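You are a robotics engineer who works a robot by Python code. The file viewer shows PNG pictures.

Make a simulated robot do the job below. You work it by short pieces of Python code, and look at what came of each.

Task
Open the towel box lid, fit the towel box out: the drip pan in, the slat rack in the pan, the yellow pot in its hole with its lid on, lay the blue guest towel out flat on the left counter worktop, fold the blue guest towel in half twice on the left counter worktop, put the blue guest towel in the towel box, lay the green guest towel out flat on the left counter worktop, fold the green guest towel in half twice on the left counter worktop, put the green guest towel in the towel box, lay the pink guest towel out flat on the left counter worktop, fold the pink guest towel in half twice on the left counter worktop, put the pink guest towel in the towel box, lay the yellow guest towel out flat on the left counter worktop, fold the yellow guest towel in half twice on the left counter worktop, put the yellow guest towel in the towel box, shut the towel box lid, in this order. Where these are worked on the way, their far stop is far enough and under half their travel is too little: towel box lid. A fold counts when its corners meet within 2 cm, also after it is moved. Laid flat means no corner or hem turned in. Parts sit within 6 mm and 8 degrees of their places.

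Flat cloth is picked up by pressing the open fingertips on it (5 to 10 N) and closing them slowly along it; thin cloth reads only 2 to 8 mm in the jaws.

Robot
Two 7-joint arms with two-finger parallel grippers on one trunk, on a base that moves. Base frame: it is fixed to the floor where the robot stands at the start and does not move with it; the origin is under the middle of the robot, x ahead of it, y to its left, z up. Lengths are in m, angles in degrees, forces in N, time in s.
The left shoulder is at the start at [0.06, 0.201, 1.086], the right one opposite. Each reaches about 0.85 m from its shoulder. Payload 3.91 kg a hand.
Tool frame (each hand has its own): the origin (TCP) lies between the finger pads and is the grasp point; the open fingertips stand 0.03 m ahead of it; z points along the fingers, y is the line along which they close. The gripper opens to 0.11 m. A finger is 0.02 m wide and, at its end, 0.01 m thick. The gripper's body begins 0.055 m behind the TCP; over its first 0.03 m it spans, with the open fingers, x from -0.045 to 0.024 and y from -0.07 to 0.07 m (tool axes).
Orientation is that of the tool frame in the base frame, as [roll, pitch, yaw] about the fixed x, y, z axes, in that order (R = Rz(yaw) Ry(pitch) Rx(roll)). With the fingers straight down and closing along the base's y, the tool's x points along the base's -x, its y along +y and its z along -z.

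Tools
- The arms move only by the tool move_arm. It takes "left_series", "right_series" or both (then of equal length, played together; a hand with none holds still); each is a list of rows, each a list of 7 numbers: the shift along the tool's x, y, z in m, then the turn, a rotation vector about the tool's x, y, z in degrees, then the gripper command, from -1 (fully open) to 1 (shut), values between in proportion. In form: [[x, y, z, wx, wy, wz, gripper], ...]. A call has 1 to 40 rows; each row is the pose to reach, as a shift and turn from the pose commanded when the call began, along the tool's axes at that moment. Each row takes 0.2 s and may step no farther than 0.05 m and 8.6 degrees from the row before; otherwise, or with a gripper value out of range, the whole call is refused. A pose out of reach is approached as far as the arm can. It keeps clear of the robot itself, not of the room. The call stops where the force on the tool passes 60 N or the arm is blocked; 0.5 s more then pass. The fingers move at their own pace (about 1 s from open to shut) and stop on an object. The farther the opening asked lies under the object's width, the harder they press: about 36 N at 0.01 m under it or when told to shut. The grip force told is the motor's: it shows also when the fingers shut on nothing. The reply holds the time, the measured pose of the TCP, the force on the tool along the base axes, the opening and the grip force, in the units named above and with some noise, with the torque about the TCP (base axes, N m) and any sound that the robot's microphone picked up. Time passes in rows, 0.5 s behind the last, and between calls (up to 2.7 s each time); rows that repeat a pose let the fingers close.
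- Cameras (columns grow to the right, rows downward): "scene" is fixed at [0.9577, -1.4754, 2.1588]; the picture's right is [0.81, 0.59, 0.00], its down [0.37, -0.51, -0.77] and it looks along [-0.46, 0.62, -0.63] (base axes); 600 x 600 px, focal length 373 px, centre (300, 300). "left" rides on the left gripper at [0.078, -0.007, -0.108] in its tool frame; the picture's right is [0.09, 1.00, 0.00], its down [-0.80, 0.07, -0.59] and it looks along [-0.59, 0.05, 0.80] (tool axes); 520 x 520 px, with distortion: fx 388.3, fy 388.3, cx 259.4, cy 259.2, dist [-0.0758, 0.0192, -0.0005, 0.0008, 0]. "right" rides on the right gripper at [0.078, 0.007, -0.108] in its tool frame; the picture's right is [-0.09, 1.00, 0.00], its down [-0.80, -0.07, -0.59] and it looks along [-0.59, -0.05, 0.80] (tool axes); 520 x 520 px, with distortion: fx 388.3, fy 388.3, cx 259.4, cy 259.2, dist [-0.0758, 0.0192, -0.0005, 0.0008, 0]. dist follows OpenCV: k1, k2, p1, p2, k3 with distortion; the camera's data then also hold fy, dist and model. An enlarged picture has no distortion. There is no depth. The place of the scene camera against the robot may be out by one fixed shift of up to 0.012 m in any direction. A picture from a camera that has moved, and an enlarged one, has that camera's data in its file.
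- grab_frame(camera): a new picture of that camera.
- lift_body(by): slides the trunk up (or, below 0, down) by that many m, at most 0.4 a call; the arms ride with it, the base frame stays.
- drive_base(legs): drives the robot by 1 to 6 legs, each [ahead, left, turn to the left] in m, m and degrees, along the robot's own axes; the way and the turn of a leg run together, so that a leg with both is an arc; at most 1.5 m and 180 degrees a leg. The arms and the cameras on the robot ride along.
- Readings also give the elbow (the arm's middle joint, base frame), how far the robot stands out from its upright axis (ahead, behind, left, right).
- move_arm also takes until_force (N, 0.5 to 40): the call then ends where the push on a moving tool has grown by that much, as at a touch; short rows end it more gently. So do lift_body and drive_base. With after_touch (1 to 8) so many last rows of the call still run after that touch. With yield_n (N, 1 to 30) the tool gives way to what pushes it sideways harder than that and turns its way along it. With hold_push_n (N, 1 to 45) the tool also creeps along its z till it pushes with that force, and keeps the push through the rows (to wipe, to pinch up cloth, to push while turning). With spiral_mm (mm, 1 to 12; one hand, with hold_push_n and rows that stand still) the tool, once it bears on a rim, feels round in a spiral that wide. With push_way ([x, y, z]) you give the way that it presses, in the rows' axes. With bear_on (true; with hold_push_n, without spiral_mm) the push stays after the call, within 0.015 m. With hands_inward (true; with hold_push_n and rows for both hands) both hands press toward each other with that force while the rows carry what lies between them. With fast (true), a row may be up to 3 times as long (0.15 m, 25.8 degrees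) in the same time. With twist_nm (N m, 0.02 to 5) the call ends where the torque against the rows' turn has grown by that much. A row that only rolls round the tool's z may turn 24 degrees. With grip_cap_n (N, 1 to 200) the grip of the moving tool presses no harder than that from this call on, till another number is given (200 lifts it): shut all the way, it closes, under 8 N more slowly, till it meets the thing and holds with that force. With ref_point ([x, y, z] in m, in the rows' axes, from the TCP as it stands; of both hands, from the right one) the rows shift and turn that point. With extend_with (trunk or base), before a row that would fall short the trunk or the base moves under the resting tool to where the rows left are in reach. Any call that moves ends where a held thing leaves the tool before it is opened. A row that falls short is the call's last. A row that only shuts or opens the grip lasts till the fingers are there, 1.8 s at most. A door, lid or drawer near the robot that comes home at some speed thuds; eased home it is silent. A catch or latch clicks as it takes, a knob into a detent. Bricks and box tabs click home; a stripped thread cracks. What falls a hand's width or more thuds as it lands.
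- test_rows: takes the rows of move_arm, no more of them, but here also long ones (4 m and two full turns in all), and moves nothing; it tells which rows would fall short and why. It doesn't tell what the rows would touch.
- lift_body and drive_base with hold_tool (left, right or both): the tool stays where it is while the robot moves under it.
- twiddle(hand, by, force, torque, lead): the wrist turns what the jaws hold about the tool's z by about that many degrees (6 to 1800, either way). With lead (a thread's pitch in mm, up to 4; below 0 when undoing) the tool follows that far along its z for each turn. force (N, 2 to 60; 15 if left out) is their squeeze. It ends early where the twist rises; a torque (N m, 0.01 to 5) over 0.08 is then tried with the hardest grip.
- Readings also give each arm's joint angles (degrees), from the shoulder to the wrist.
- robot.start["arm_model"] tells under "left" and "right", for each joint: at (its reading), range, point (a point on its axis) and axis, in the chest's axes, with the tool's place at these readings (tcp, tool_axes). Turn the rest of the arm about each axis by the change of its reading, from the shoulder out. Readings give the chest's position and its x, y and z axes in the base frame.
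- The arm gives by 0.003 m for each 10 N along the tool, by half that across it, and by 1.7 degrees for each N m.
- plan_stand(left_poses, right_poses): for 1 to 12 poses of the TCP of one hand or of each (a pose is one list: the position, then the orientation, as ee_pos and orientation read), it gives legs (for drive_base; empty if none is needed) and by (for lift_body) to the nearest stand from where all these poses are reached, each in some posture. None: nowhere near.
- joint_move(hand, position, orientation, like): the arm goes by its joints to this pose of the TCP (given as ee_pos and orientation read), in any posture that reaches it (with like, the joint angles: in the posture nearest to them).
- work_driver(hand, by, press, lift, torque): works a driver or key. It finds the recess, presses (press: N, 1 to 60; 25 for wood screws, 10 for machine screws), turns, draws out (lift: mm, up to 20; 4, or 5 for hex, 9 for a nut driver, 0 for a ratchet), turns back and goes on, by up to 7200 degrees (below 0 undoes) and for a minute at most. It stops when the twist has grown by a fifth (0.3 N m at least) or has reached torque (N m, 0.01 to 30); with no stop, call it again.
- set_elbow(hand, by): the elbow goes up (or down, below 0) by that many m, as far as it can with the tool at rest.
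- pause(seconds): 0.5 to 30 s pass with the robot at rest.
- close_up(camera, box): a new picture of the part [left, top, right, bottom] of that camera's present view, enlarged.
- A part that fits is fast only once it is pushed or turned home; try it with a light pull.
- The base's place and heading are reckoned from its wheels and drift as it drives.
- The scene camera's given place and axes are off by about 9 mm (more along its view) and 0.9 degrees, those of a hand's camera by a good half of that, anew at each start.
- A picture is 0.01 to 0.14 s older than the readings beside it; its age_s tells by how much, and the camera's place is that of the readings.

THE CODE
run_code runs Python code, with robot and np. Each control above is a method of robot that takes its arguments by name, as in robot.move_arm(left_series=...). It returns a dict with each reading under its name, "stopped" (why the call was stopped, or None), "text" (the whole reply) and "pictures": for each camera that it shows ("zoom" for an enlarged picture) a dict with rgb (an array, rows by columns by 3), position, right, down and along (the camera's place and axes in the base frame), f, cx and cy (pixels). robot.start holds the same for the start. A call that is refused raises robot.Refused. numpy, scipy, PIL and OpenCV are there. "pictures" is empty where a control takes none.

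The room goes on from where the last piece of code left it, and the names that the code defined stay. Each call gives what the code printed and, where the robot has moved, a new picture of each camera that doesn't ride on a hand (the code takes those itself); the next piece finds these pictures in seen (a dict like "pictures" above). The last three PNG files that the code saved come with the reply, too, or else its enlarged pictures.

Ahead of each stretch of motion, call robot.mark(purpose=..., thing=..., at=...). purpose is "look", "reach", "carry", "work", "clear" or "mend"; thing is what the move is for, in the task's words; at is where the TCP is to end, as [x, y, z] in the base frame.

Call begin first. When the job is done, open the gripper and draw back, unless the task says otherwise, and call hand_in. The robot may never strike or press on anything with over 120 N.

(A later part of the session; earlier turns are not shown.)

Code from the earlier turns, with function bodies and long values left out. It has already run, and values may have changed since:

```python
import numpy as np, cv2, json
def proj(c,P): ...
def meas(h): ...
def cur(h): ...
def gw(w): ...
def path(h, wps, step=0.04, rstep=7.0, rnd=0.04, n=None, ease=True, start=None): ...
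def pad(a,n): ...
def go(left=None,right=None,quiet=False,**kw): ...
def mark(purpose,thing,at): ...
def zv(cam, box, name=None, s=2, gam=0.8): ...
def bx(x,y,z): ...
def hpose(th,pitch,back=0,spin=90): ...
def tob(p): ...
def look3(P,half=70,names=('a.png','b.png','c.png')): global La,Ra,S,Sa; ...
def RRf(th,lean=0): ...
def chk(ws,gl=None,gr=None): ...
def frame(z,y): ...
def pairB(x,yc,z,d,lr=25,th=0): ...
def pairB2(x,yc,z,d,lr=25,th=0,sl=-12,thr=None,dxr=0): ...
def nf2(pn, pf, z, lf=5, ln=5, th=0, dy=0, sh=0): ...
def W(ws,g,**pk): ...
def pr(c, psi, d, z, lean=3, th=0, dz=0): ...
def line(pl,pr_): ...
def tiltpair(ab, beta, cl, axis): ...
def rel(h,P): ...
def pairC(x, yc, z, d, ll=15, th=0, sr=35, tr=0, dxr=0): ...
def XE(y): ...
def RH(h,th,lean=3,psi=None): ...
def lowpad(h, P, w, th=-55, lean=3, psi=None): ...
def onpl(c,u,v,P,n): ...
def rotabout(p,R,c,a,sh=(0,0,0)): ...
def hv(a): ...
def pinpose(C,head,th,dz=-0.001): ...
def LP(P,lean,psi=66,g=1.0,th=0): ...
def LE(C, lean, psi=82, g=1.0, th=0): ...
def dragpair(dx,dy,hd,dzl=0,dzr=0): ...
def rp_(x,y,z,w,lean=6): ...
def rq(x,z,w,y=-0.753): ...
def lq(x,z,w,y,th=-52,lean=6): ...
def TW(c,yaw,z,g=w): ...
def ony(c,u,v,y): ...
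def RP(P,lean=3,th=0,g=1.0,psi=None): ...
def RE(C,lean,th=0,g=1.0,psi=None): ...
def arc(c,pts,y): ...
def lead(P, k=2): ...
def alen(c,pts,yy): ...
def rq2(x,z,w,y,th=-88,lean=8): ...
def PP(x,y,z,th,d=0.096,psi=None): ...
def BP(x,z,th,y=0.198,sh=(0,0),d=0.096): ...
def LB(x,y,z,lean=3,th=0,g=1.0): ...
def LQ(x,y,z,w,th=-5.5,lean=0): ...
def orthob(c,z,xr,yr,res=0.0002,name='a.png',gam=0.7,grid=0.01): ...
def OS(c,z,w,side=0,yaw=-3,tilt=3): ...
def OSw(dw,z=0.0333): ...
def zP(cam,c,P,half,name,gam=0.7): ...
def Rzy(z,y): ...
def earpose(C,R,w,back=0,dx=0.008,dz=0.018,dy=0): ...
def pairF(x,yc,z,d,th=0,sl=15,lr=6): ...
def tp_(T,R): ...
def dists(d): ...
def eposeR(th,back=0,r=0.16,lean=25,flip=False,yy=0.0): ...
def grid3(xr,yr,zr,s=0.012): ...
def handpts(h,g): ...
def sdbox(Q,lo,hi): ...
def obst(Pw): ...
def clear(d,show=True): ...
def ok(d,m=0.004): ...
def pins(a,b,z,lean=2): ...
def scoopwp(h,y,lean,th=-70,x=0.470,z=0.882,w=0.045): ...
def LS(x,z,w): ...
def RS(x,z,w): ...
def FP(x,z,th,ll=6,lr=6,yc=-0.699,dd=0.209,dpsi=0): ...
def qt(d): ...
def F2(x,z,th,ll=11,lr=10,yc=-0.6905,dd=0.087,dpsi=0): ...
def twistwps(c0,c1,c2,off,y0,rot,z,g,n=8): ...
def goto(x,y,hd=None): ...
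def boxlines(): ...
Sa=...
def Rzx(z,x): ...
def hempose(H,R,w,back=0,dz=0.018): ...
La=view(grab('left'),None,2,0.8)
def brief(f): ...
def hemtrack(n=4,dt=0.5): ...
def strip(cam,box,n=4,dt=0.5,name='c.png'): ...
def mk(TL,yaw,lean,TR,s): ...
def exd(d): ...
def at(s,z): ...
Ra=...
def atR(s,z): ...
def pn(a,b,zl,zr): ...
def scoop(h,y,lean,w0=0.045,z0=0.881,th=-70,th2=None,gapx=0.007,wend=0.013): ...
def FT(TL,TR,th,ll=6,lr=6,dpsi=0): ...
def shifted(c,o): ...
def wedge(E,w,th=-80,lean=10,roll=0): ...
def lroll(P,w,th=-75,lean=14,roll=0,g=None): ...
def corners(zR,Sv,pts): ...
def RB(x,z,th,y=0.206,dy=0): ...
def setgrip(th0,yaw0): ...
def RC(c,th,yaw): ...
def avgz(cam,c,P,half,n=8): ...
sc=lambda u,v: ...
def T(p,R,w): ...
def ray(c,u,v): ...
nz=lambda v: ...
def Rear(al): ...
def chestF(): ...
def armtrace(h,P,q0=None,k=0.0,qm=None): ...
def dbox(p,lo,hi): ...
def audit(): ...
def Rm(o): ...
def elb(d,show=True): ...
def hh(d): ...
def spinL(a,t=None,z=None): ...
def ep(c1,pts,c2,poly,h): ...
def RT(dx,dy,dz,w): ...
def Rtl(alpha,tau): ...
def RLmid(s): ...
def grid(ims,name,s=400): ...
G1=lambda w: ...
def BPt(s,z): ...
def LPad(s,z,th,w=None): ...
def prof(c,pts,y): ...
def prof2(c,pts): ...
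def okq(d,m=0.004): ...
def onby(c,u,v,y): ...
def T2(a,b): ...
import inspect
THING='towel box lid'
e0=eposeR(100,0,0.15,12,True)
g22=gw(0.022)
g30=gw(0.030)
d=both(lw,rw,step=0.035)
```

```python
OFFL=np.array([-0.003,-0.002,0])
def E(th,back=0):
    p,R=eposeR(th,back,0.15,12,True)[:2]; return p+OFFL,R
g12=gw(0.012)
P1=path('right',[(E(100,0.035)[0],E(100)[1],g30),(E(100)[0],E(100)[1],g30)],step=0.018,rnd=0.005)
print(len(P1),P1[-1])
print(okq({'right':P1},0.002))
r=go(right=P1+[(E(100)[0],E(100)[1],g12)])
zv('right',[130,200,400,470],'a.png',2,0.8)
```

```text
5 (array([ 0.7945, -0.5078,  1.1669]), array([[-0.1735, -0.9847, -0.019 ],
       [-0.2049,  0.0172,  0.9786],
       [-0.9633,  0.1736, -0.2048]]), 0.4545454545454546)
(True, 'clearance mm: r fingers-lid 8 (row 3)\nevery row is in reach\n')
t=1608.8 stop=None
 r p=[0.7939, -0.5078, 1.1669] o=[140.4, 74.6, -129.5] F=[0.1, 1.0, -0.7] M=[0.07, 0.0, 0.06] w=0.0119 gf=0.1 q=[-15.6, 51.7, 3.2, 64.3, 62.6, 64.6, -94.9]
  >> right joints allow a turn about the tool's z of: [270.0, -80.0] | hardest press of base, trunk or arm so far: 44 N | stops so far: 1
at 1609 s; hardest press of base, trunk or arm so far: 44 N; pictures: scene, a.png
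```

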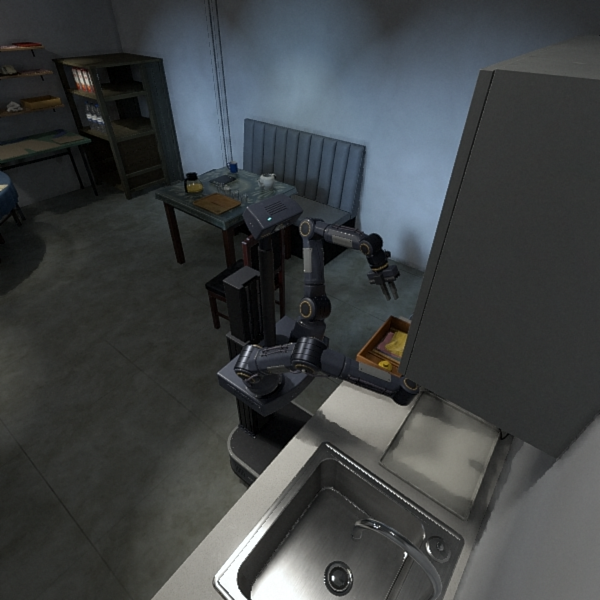

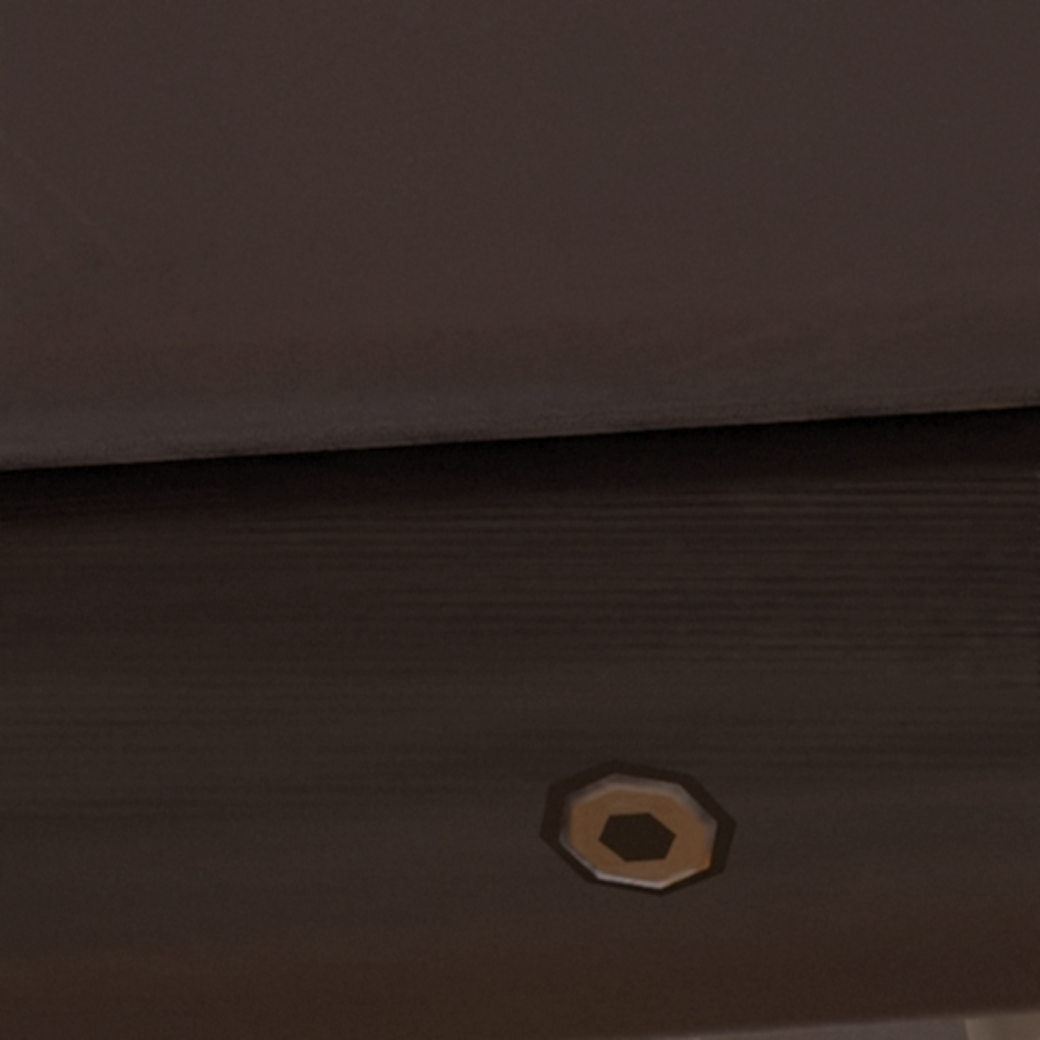

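```python
look3(E(100)[0],70,names=('x1.png','x2.png','a.png'))
n=18
ths=[100-65*(0.5-0.5*np.cos(np.pi*(i+1)/n)) for i in range(n)]
P2=[(E(t)[0],E(t)[1],g12) for t in ths]
print(np.round(ths,1))
print(okq({'right':P2},0.002)); print(elb({'right':P2})); print(hh({'right':P2,'left':[(cur('left')[0],cur('left')[1],g22)]*n}))
import os
for f in ('x1.png','x2.png'): os.remove(f)
```

```text
[99.5 98.  95.6 92.4 88.4 83.8 78.6 73.1 67.5 61.9 56.4 51.3 46.6 42.6 39.4 37.  35.5 35. ]
(np.False_, 'clearance mm: r fingers-lid -4 (row 1)\nevery row is in reach\n')
right arm clear 153 mm (lid, row 0) q end [  27.   65.   71.  114.   13.    2. -146.] elbow [array([ 0.43, -0.79,  1.38]), array([ 0.54, -1.01,  1.17])]
True
hands apart 158 mm (row 12)
True
at 1609 s; hardest press of base, trunk or arm so far: 44 N; pictures: scene, a.png
```

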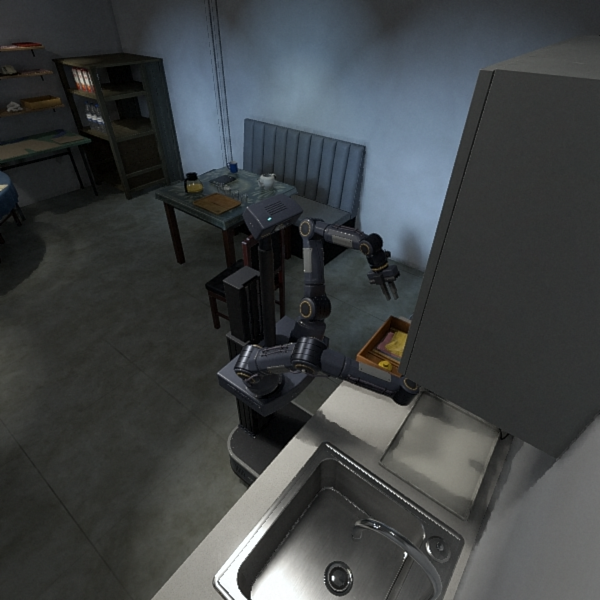

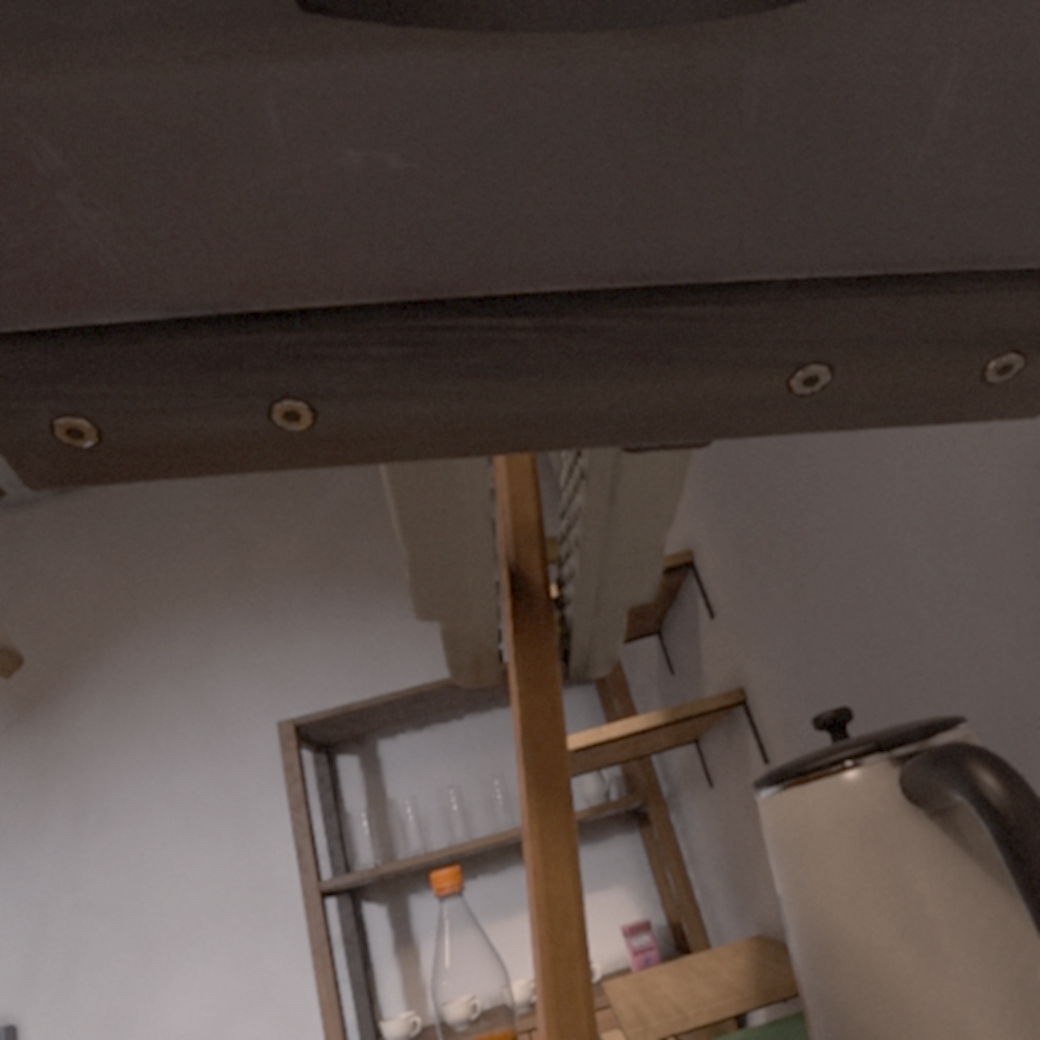

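```python
mark('work',THING,E(35)[0])
r=go(right=P2)
LIDTH=35
look3(E(35)[0],70)
```

```text
t=1613.0 stop=None
 r p=[0.6414, -0.5058, 1.1103] o=[-98.1, 34.1, -15.4] F=[-0.4, 1.3, -1.9] M=[0.1, -0.03, 0.07] w=0.0122 gf=0.5 q=[27.3, 64.6, 70.2, 114.5, 41.1, 1.6, -173.7]
  >> right joints allow a turn about the tool's z of: [360.0, -200.0] | hardest press of base, trunk or arm so far: 44 N | stops so far: 1
at 1613 s; hardest press of base, trunk or arm so far: 44 N; pictures: scene, a.png, b.png, c.png
```

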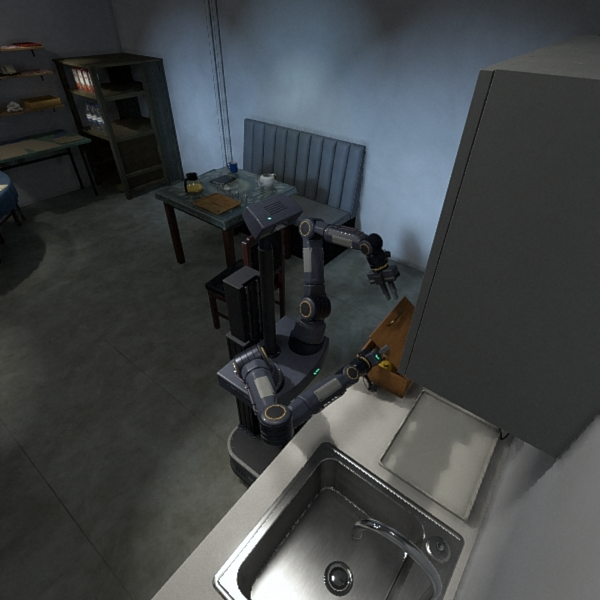

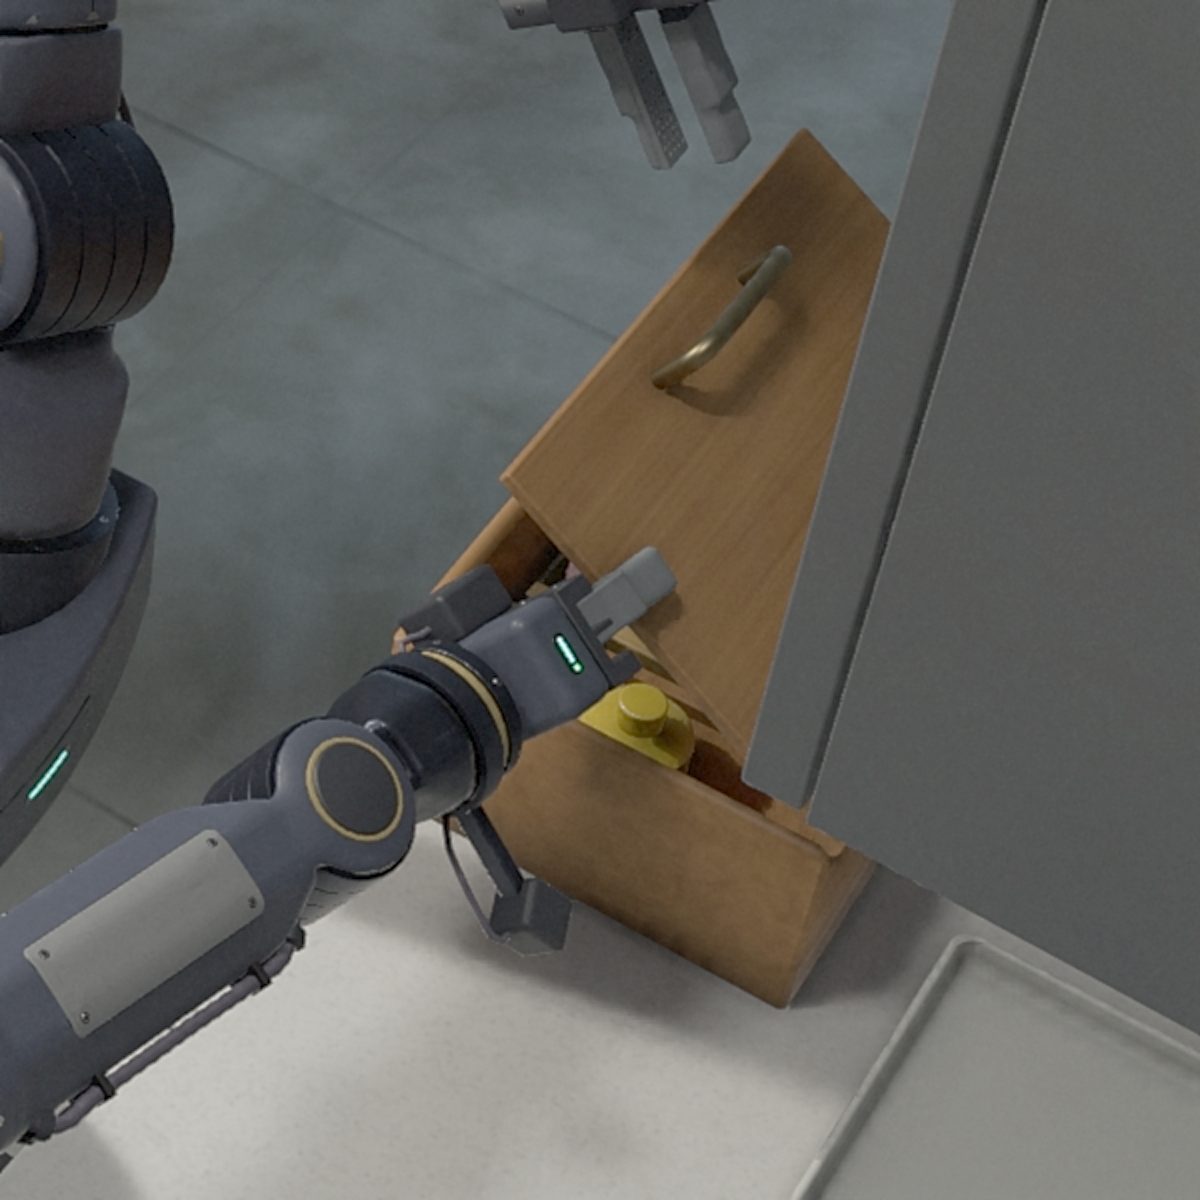

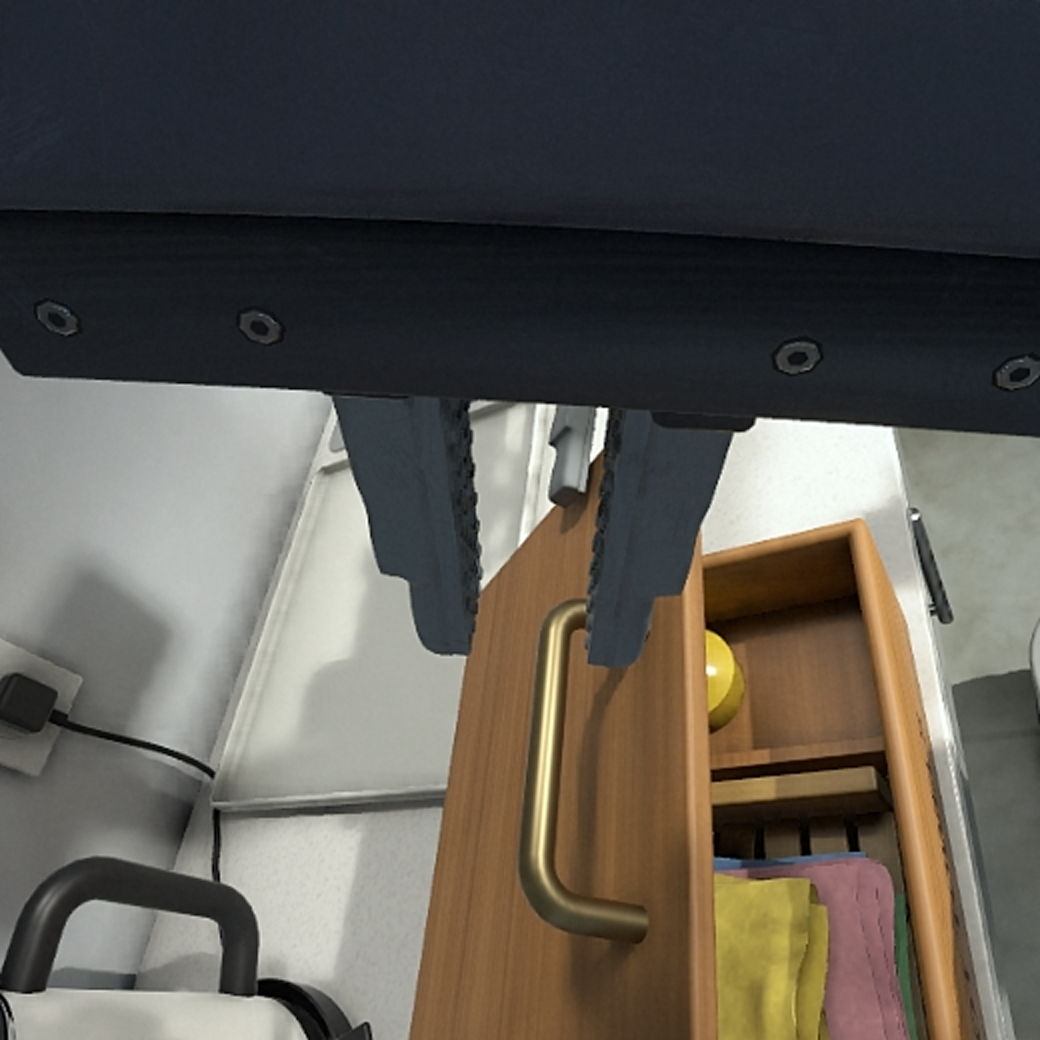

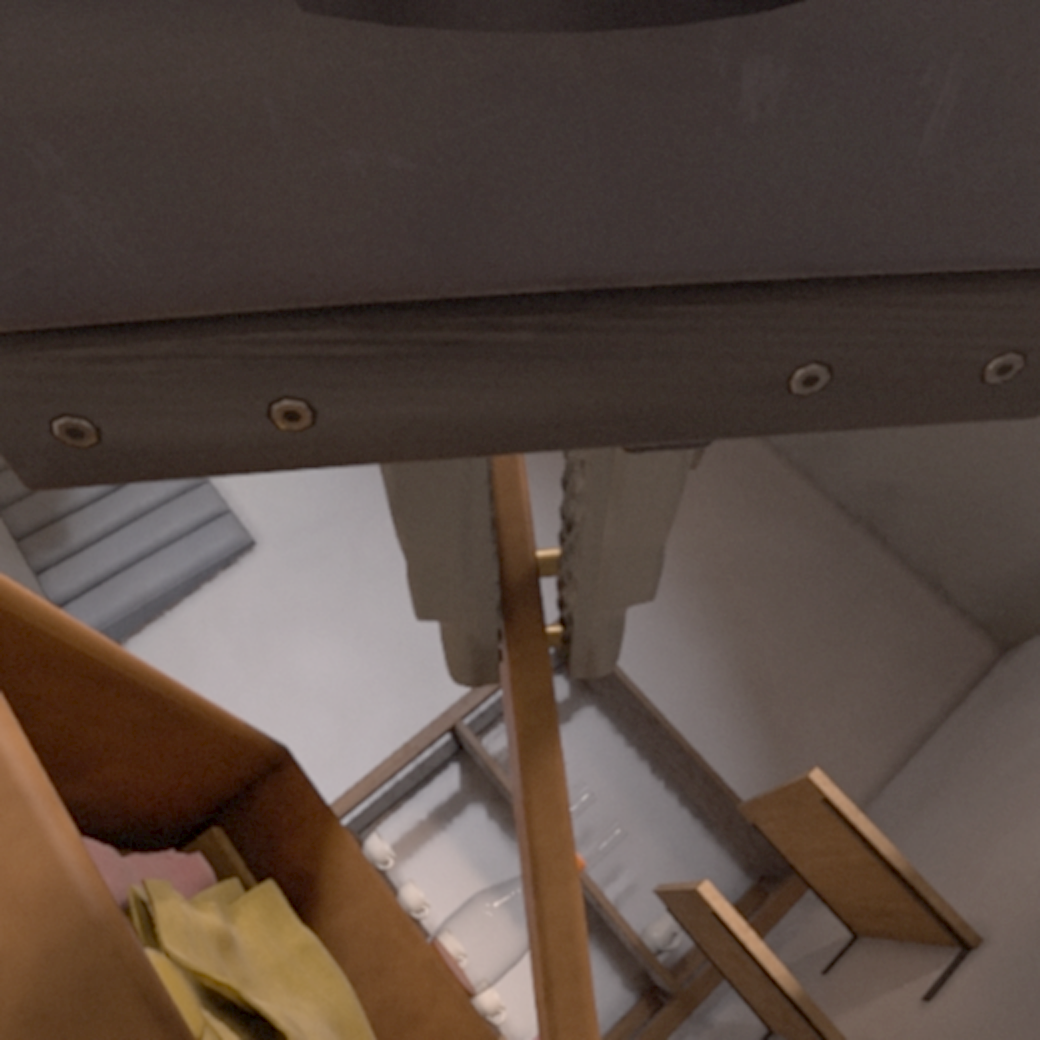

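```python
def Hh(th,back=0):
    p,R=hpose(th,58,back,-90)[:2]; return p+OFFL,R
for k in (0,0.01,0.02,0.03):
    print(k,np.round(proj(La,Hh(35)[0]+k*Hh(35)[1][:,2]),1), np.round(proj(Sa,Hh(35)[0]+k*Hh(35)[1][:,2]),1))
# fingertips' centre as the camera sees it now
p,R=meas('left'); print(proj(La,p+0.03*R[:,2]))
for (u,v) in [(543,730),(541,760),(539,800)]:
    P=np.array(ony(La,u,v,Hh(35)[0][1])); print((u,v),np.round(P,4),np.round(Hh(35)[1].T@(P-Hh(35)[0]),4))
```

```text
0 [536.1 723.9] [737.5 269.5]
0.01 [535.3 737.4] [744.9 287.9]
0.02 [534.6 749.9] [752.1 306.3]
0.03 [534.  761.5] [759.4 324.5]
[531.6682 620.2623]
(543, 730) [ 0.6219 -0.3432  1.1748] [ 0.     -0.002   0.0039]
(541, 760) [ 0.6343 -0.3432  1.1548] [ 0.0002 -0.0021  0.0275]
(539, 800) [ 0.6547 -0.3432  1.1214] [ 0.0006 -0.0025  0.0666]
at 1613 s; hardest press of base, trunk or arm so far: 44 N; pictures: none, as the robot has not moved
```

```python
Rh=Hh(35)[1]; sh=-0.0015*Rh[:,1]
g13=gw(0.013)
P3=path('left',[(Hh(35,0.045)[0]+sh,Rh,g22),(Hh(35)[0]+sh,Rh,g22)],step=0.018,rnd=0.005)
print(len(P3)); o=okq({'left':P3},0.002); print(o); print(hh({'left':P3,'right':[(cur('right')[0],cur('right')[1],g12)]*len(P3)}))
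if 'every row is in reach' in o[1]:
    mark('reach',THING,Hh(35)[0])
    r=go(left=P3+[(Hh(35)[0]+sh,Rh,g13)])
    look3(Hh(35)[0],50,names=('a.png','b.png','c.png'))
```

```text
7
(np.False_, 'clearance mm: l fingers-lid -5 (row 5)\nevery row is in reach\n')
hands apart 113 mm (row 6)
True
t=1615.4 stop=None
 l p=[0.6196, -0.3439, 1.1787] o=[148.1, 0.1, 89.1] F=[-0.3, 0.0, 0.5] M=[0.0, 0.14, 0.01] w=0.0133 gf=1.0 q=[-12.3, -14.8, -6.4, 113.8, -28.4, 52.3, -77.2]
  >> left joints allow a turn about the tool's z of: [100.0, -330.0] | hardest press of base, trunk or arm so far: 44 N | stops so far: 1
at 1615 s; hardest press of base, trunk or arm so far: 44 N; pictures: scene, a.png, b.png, c.png
```

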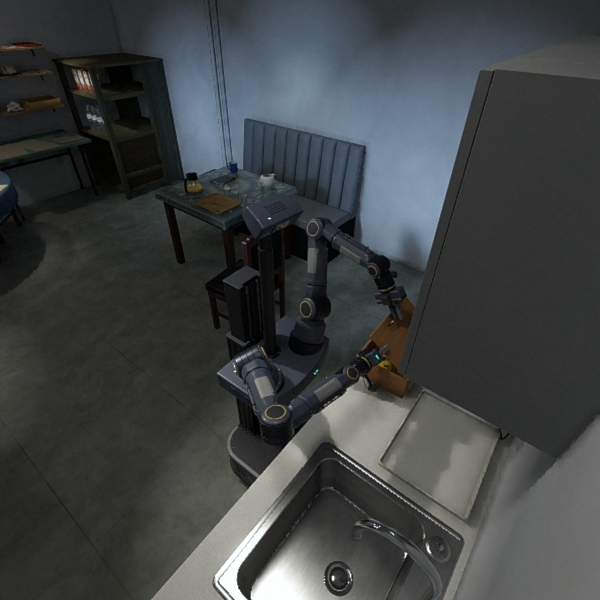

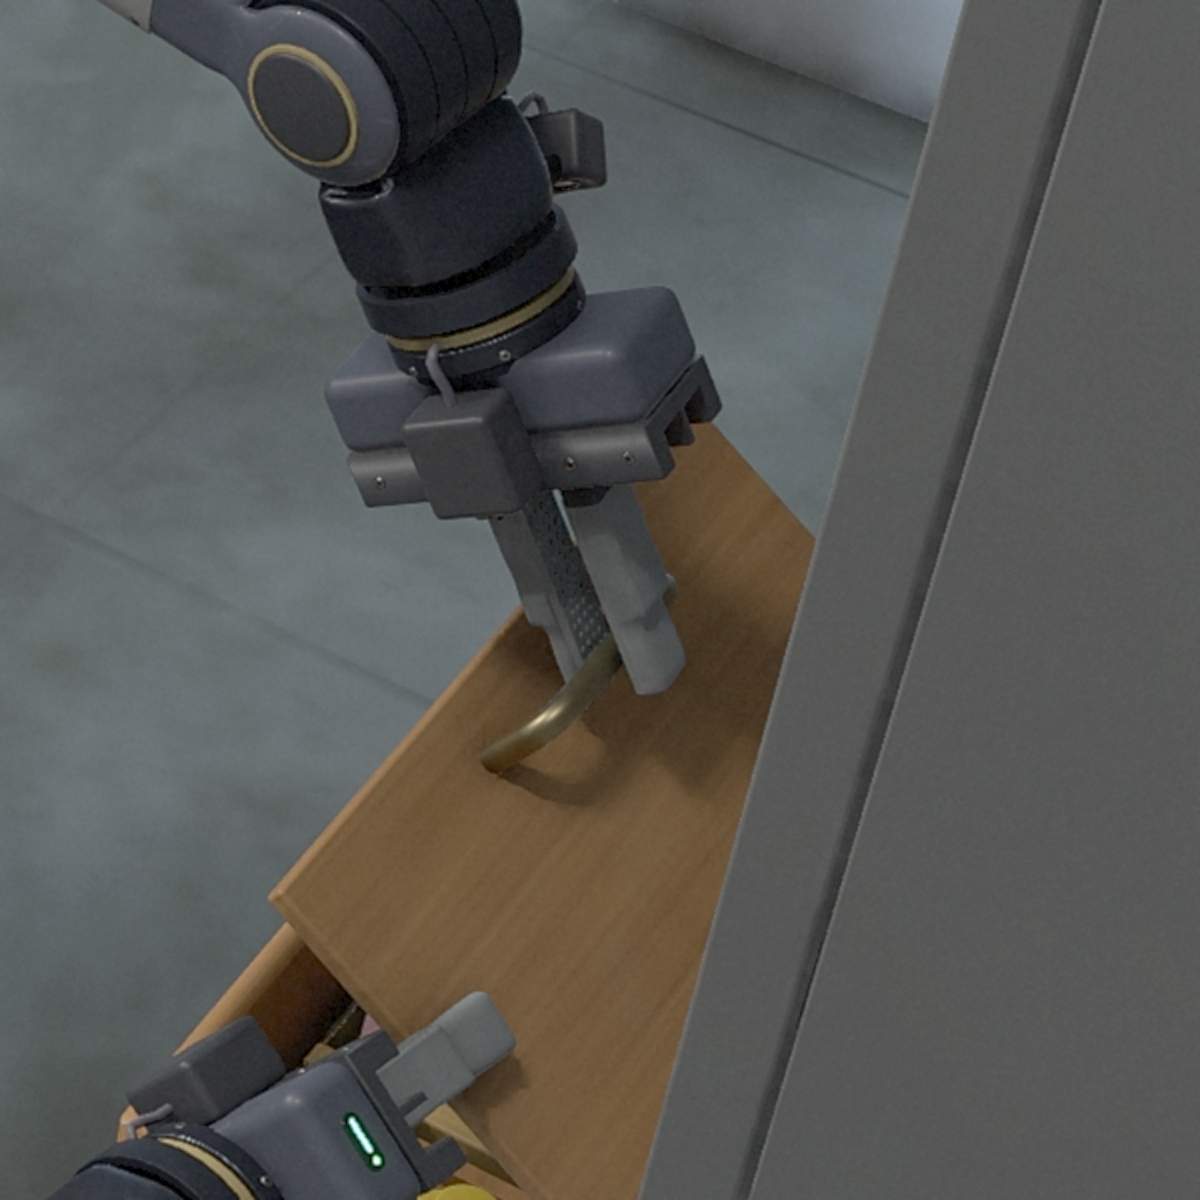

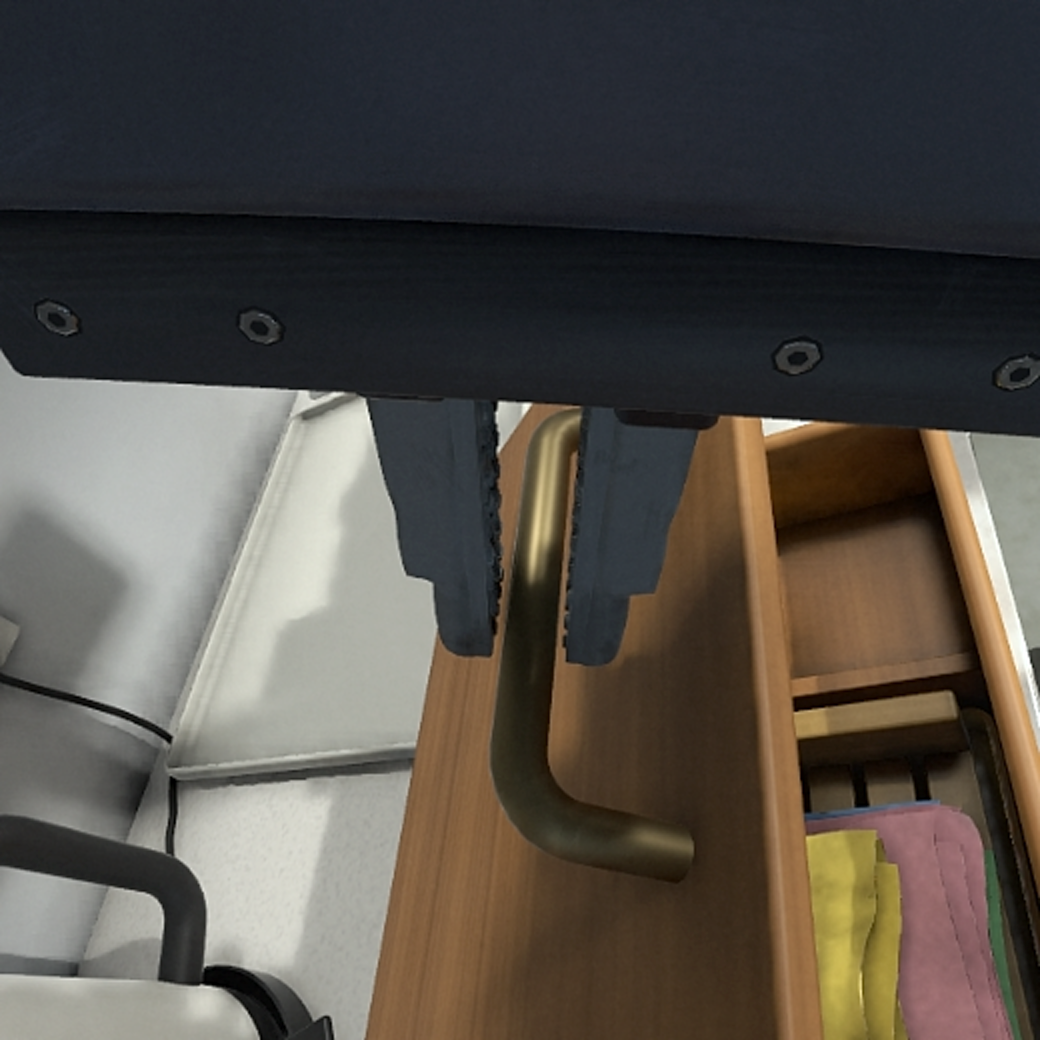

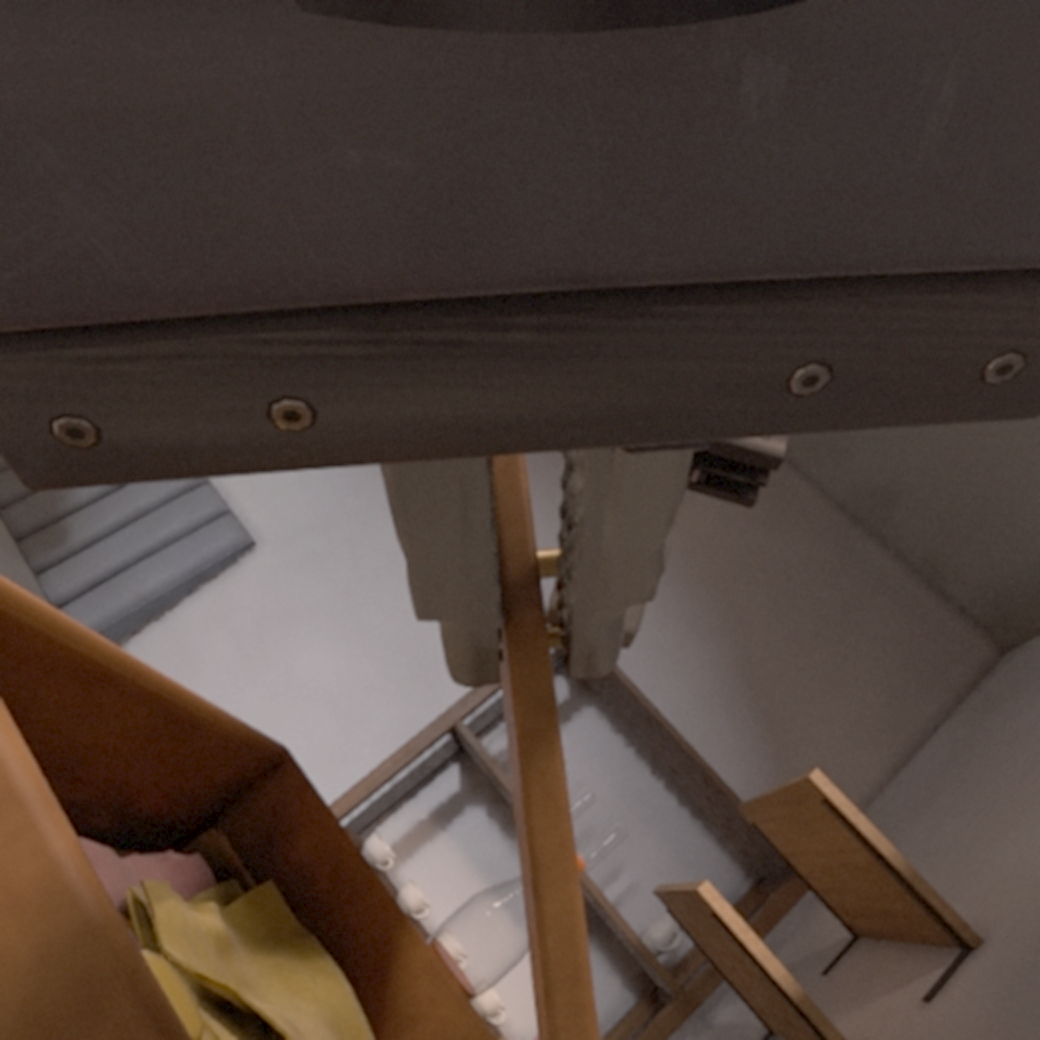

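```python
Re=E(35)[1]; g26=gw(0.026)
Pr=[(E(35)[0],Re,g26)]+path('right',[(E(35,0.04)[0],Re,g26),(E(35,0.10)[0]+np.array([0.0,0,0.01]),Re,g26)],step=0.02,rnd=0.005)
print(len(Pr))
nl=22
ths=[35*(1-(0.5-0.5*np.cos(np.pi*((i+1)/nl)**0.8))) for i in range(nl)]
print(np.round(ths,1))
Pl=[(Hh(35)[0]+sh,Rh,g13)]*5+[(Hh(t)[0]+sh,Rh,g13) for t in ths]
d={'left':Pl,'right':pad(Pr,len(Pl))}
print(okq(d,0.002)); print(elb(d)); print(hh(d))
print([np.round(np.linalg.norm(p[0]-E(35)[0]),3) for p in Pr])
```

```text
8
[34.4 33.2 31.6 29.7 27.5 25.3 22.9 20.5 18.1 15.7 13.4 11.3  9.2  7.4  5.7  4.2  2.9  1.9  1.   0.5  0.1  0. ]
(np.False_, 'clearance mm: l body-lid 4 (row 26), l fingers-box 23 (row 26), l fingers-lid -5 (row 9), r fingers-lid 2 (row 1)\nevery row is in reach\n')
left arm clear 195 mm (box, row 26) q end [ -5. -20.  -9. 136. -34.  33. -75.] elbow [array([ 0.17, -0.29,  1.38]), array([ 0.17, -0.29,  1.38])]
right arm clear 156 mm (counter, row 26) q end [  49.   67.   87.  121.  -32.   16. -102.] elbow [array([ 0.44, -1.07,  1.23]), array([ 0.47, -1.09,  1.13])]
True
hands apart 113 mm (row 0)
True
[np.float64(0.0), np.float64(0.011), np.float64(0.029), np.float64(0.046), np.float64(0.064), np.float64(0.082), np.float64(0.095), np.float64(0.102)]
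at 1615 s; hardest press of base, trunk or arm so far: 44 N; pictures: scene
```

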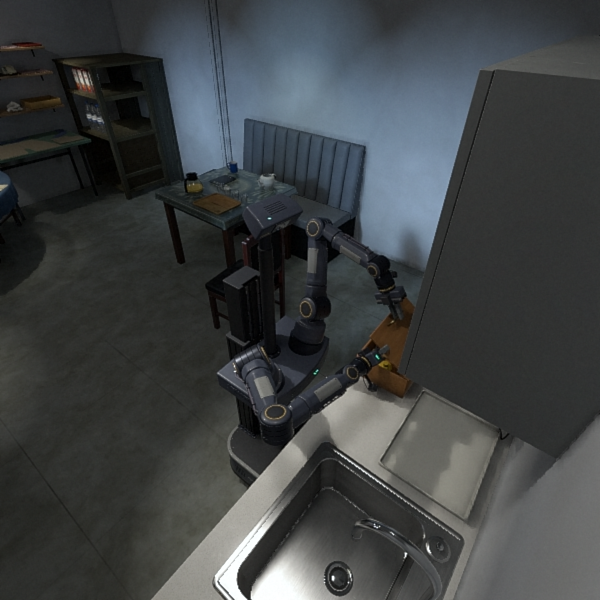

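```python
mark('clear',THING,Pr[-1][0])
r=go(right=Pr)
if r.get('stopped') is None:
    mark('work',THING,Hh(0)[0])
    r=go(left=[(Hh(t)[0]+sh,Rh,g13) for t in ths]+[(Hh(-0.5)[0]+sh,Rh,g13)])
    print(r['text'])
LIDTH=0
look3(bx(0.08,0.1,0.11),60)
```

```text
t=1617.8 stop=None
 r p=[0.6227, -0.6037, 1.1319] o=[-98.2, 34.3, -15.6] F=[0.3, 0.9, -0.9] M=[0.1, -0.01, 0.05] w=0.0259 gf=0.0 q=[47.5, 54.9, 78.4, 121.2, 21.1, 14.7, -150.4]
  >> right joints allow a turn about the tool's z of: [360.0, -100.0] | hardest press of base, trunk or arm so far: 44 N | stops so far: 1
t=1622.8 stop=None
 l p=[0.5612, -0.3437, 1.0751] o=[147.6, 0.0, 89.0] F=[4.4, -0.6, 6.0] M=[0.03, -0.06, -0.04] w=0.0140 gf=3.0 q=[-7.4, -20.7, -10.6, 136.4, -35.8, 33.7, -73.8]
  >> left joints allow a turn about the tool's z of: [130.0, -350.0] | hardest press of base, trunk or arm so far: 44 N | stops so far: 1
t: 1622.8
left_ee_pos: [0.5612, -0.3437, 1.0751]
left_orientation: [147.6, 0.0, 89.0]
left_contact_force: [4.4, -0.6, 6.0]
left_moment: [0.03, -0.06, -0.04]
left_width: 0.014
left_gripper_force: 3.0
left_joint angles: [-7.4, -20.7, -10.6, 136.4, -35.8, 33.7, -73.8]
left_elbow: [0.171, -0.288, 1.378]
right_ee_pos: [0.6226, -0.6036, 1.1322]
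right_orientation: [-98.2, 34.3, -15.6]
right_contact_force: [0.4, 0.7, -1.0]
right_moment: [0.11, -0.01, 0.07]
right_width: 0.0259
right_gripper_force: 0.0
right_joint angles: [47.4, 54.9, 78.4, 121.2, 21.1, 14.6, -150.4]
right_elbow: [0.449, -1.082, 1.199]
left joints allow a turn about the tool's z of: [130.0, -350.0]
trunk travel left (down, up): [-0.531, 0.059]
robot x, y, heading: [0.2166, -0.6154, -2.1]
stands out: [0.47, 0.29, 0.39, 0.53]
chest position: [0.2195, -0.6145, 1.0864]
chest axes: [[0.9994, -0.035, -0.0013], [0.035, 0.9994, 0.0002], [0.0013, -0.0003, 1.0]]
hardest press of base, trunk or arm so far: 44 N
stops so far: 1
at 1623 s; hardest press of base, trunk or arm so far: 44 N; pictures: scene, a.png, b.png, c.png
```

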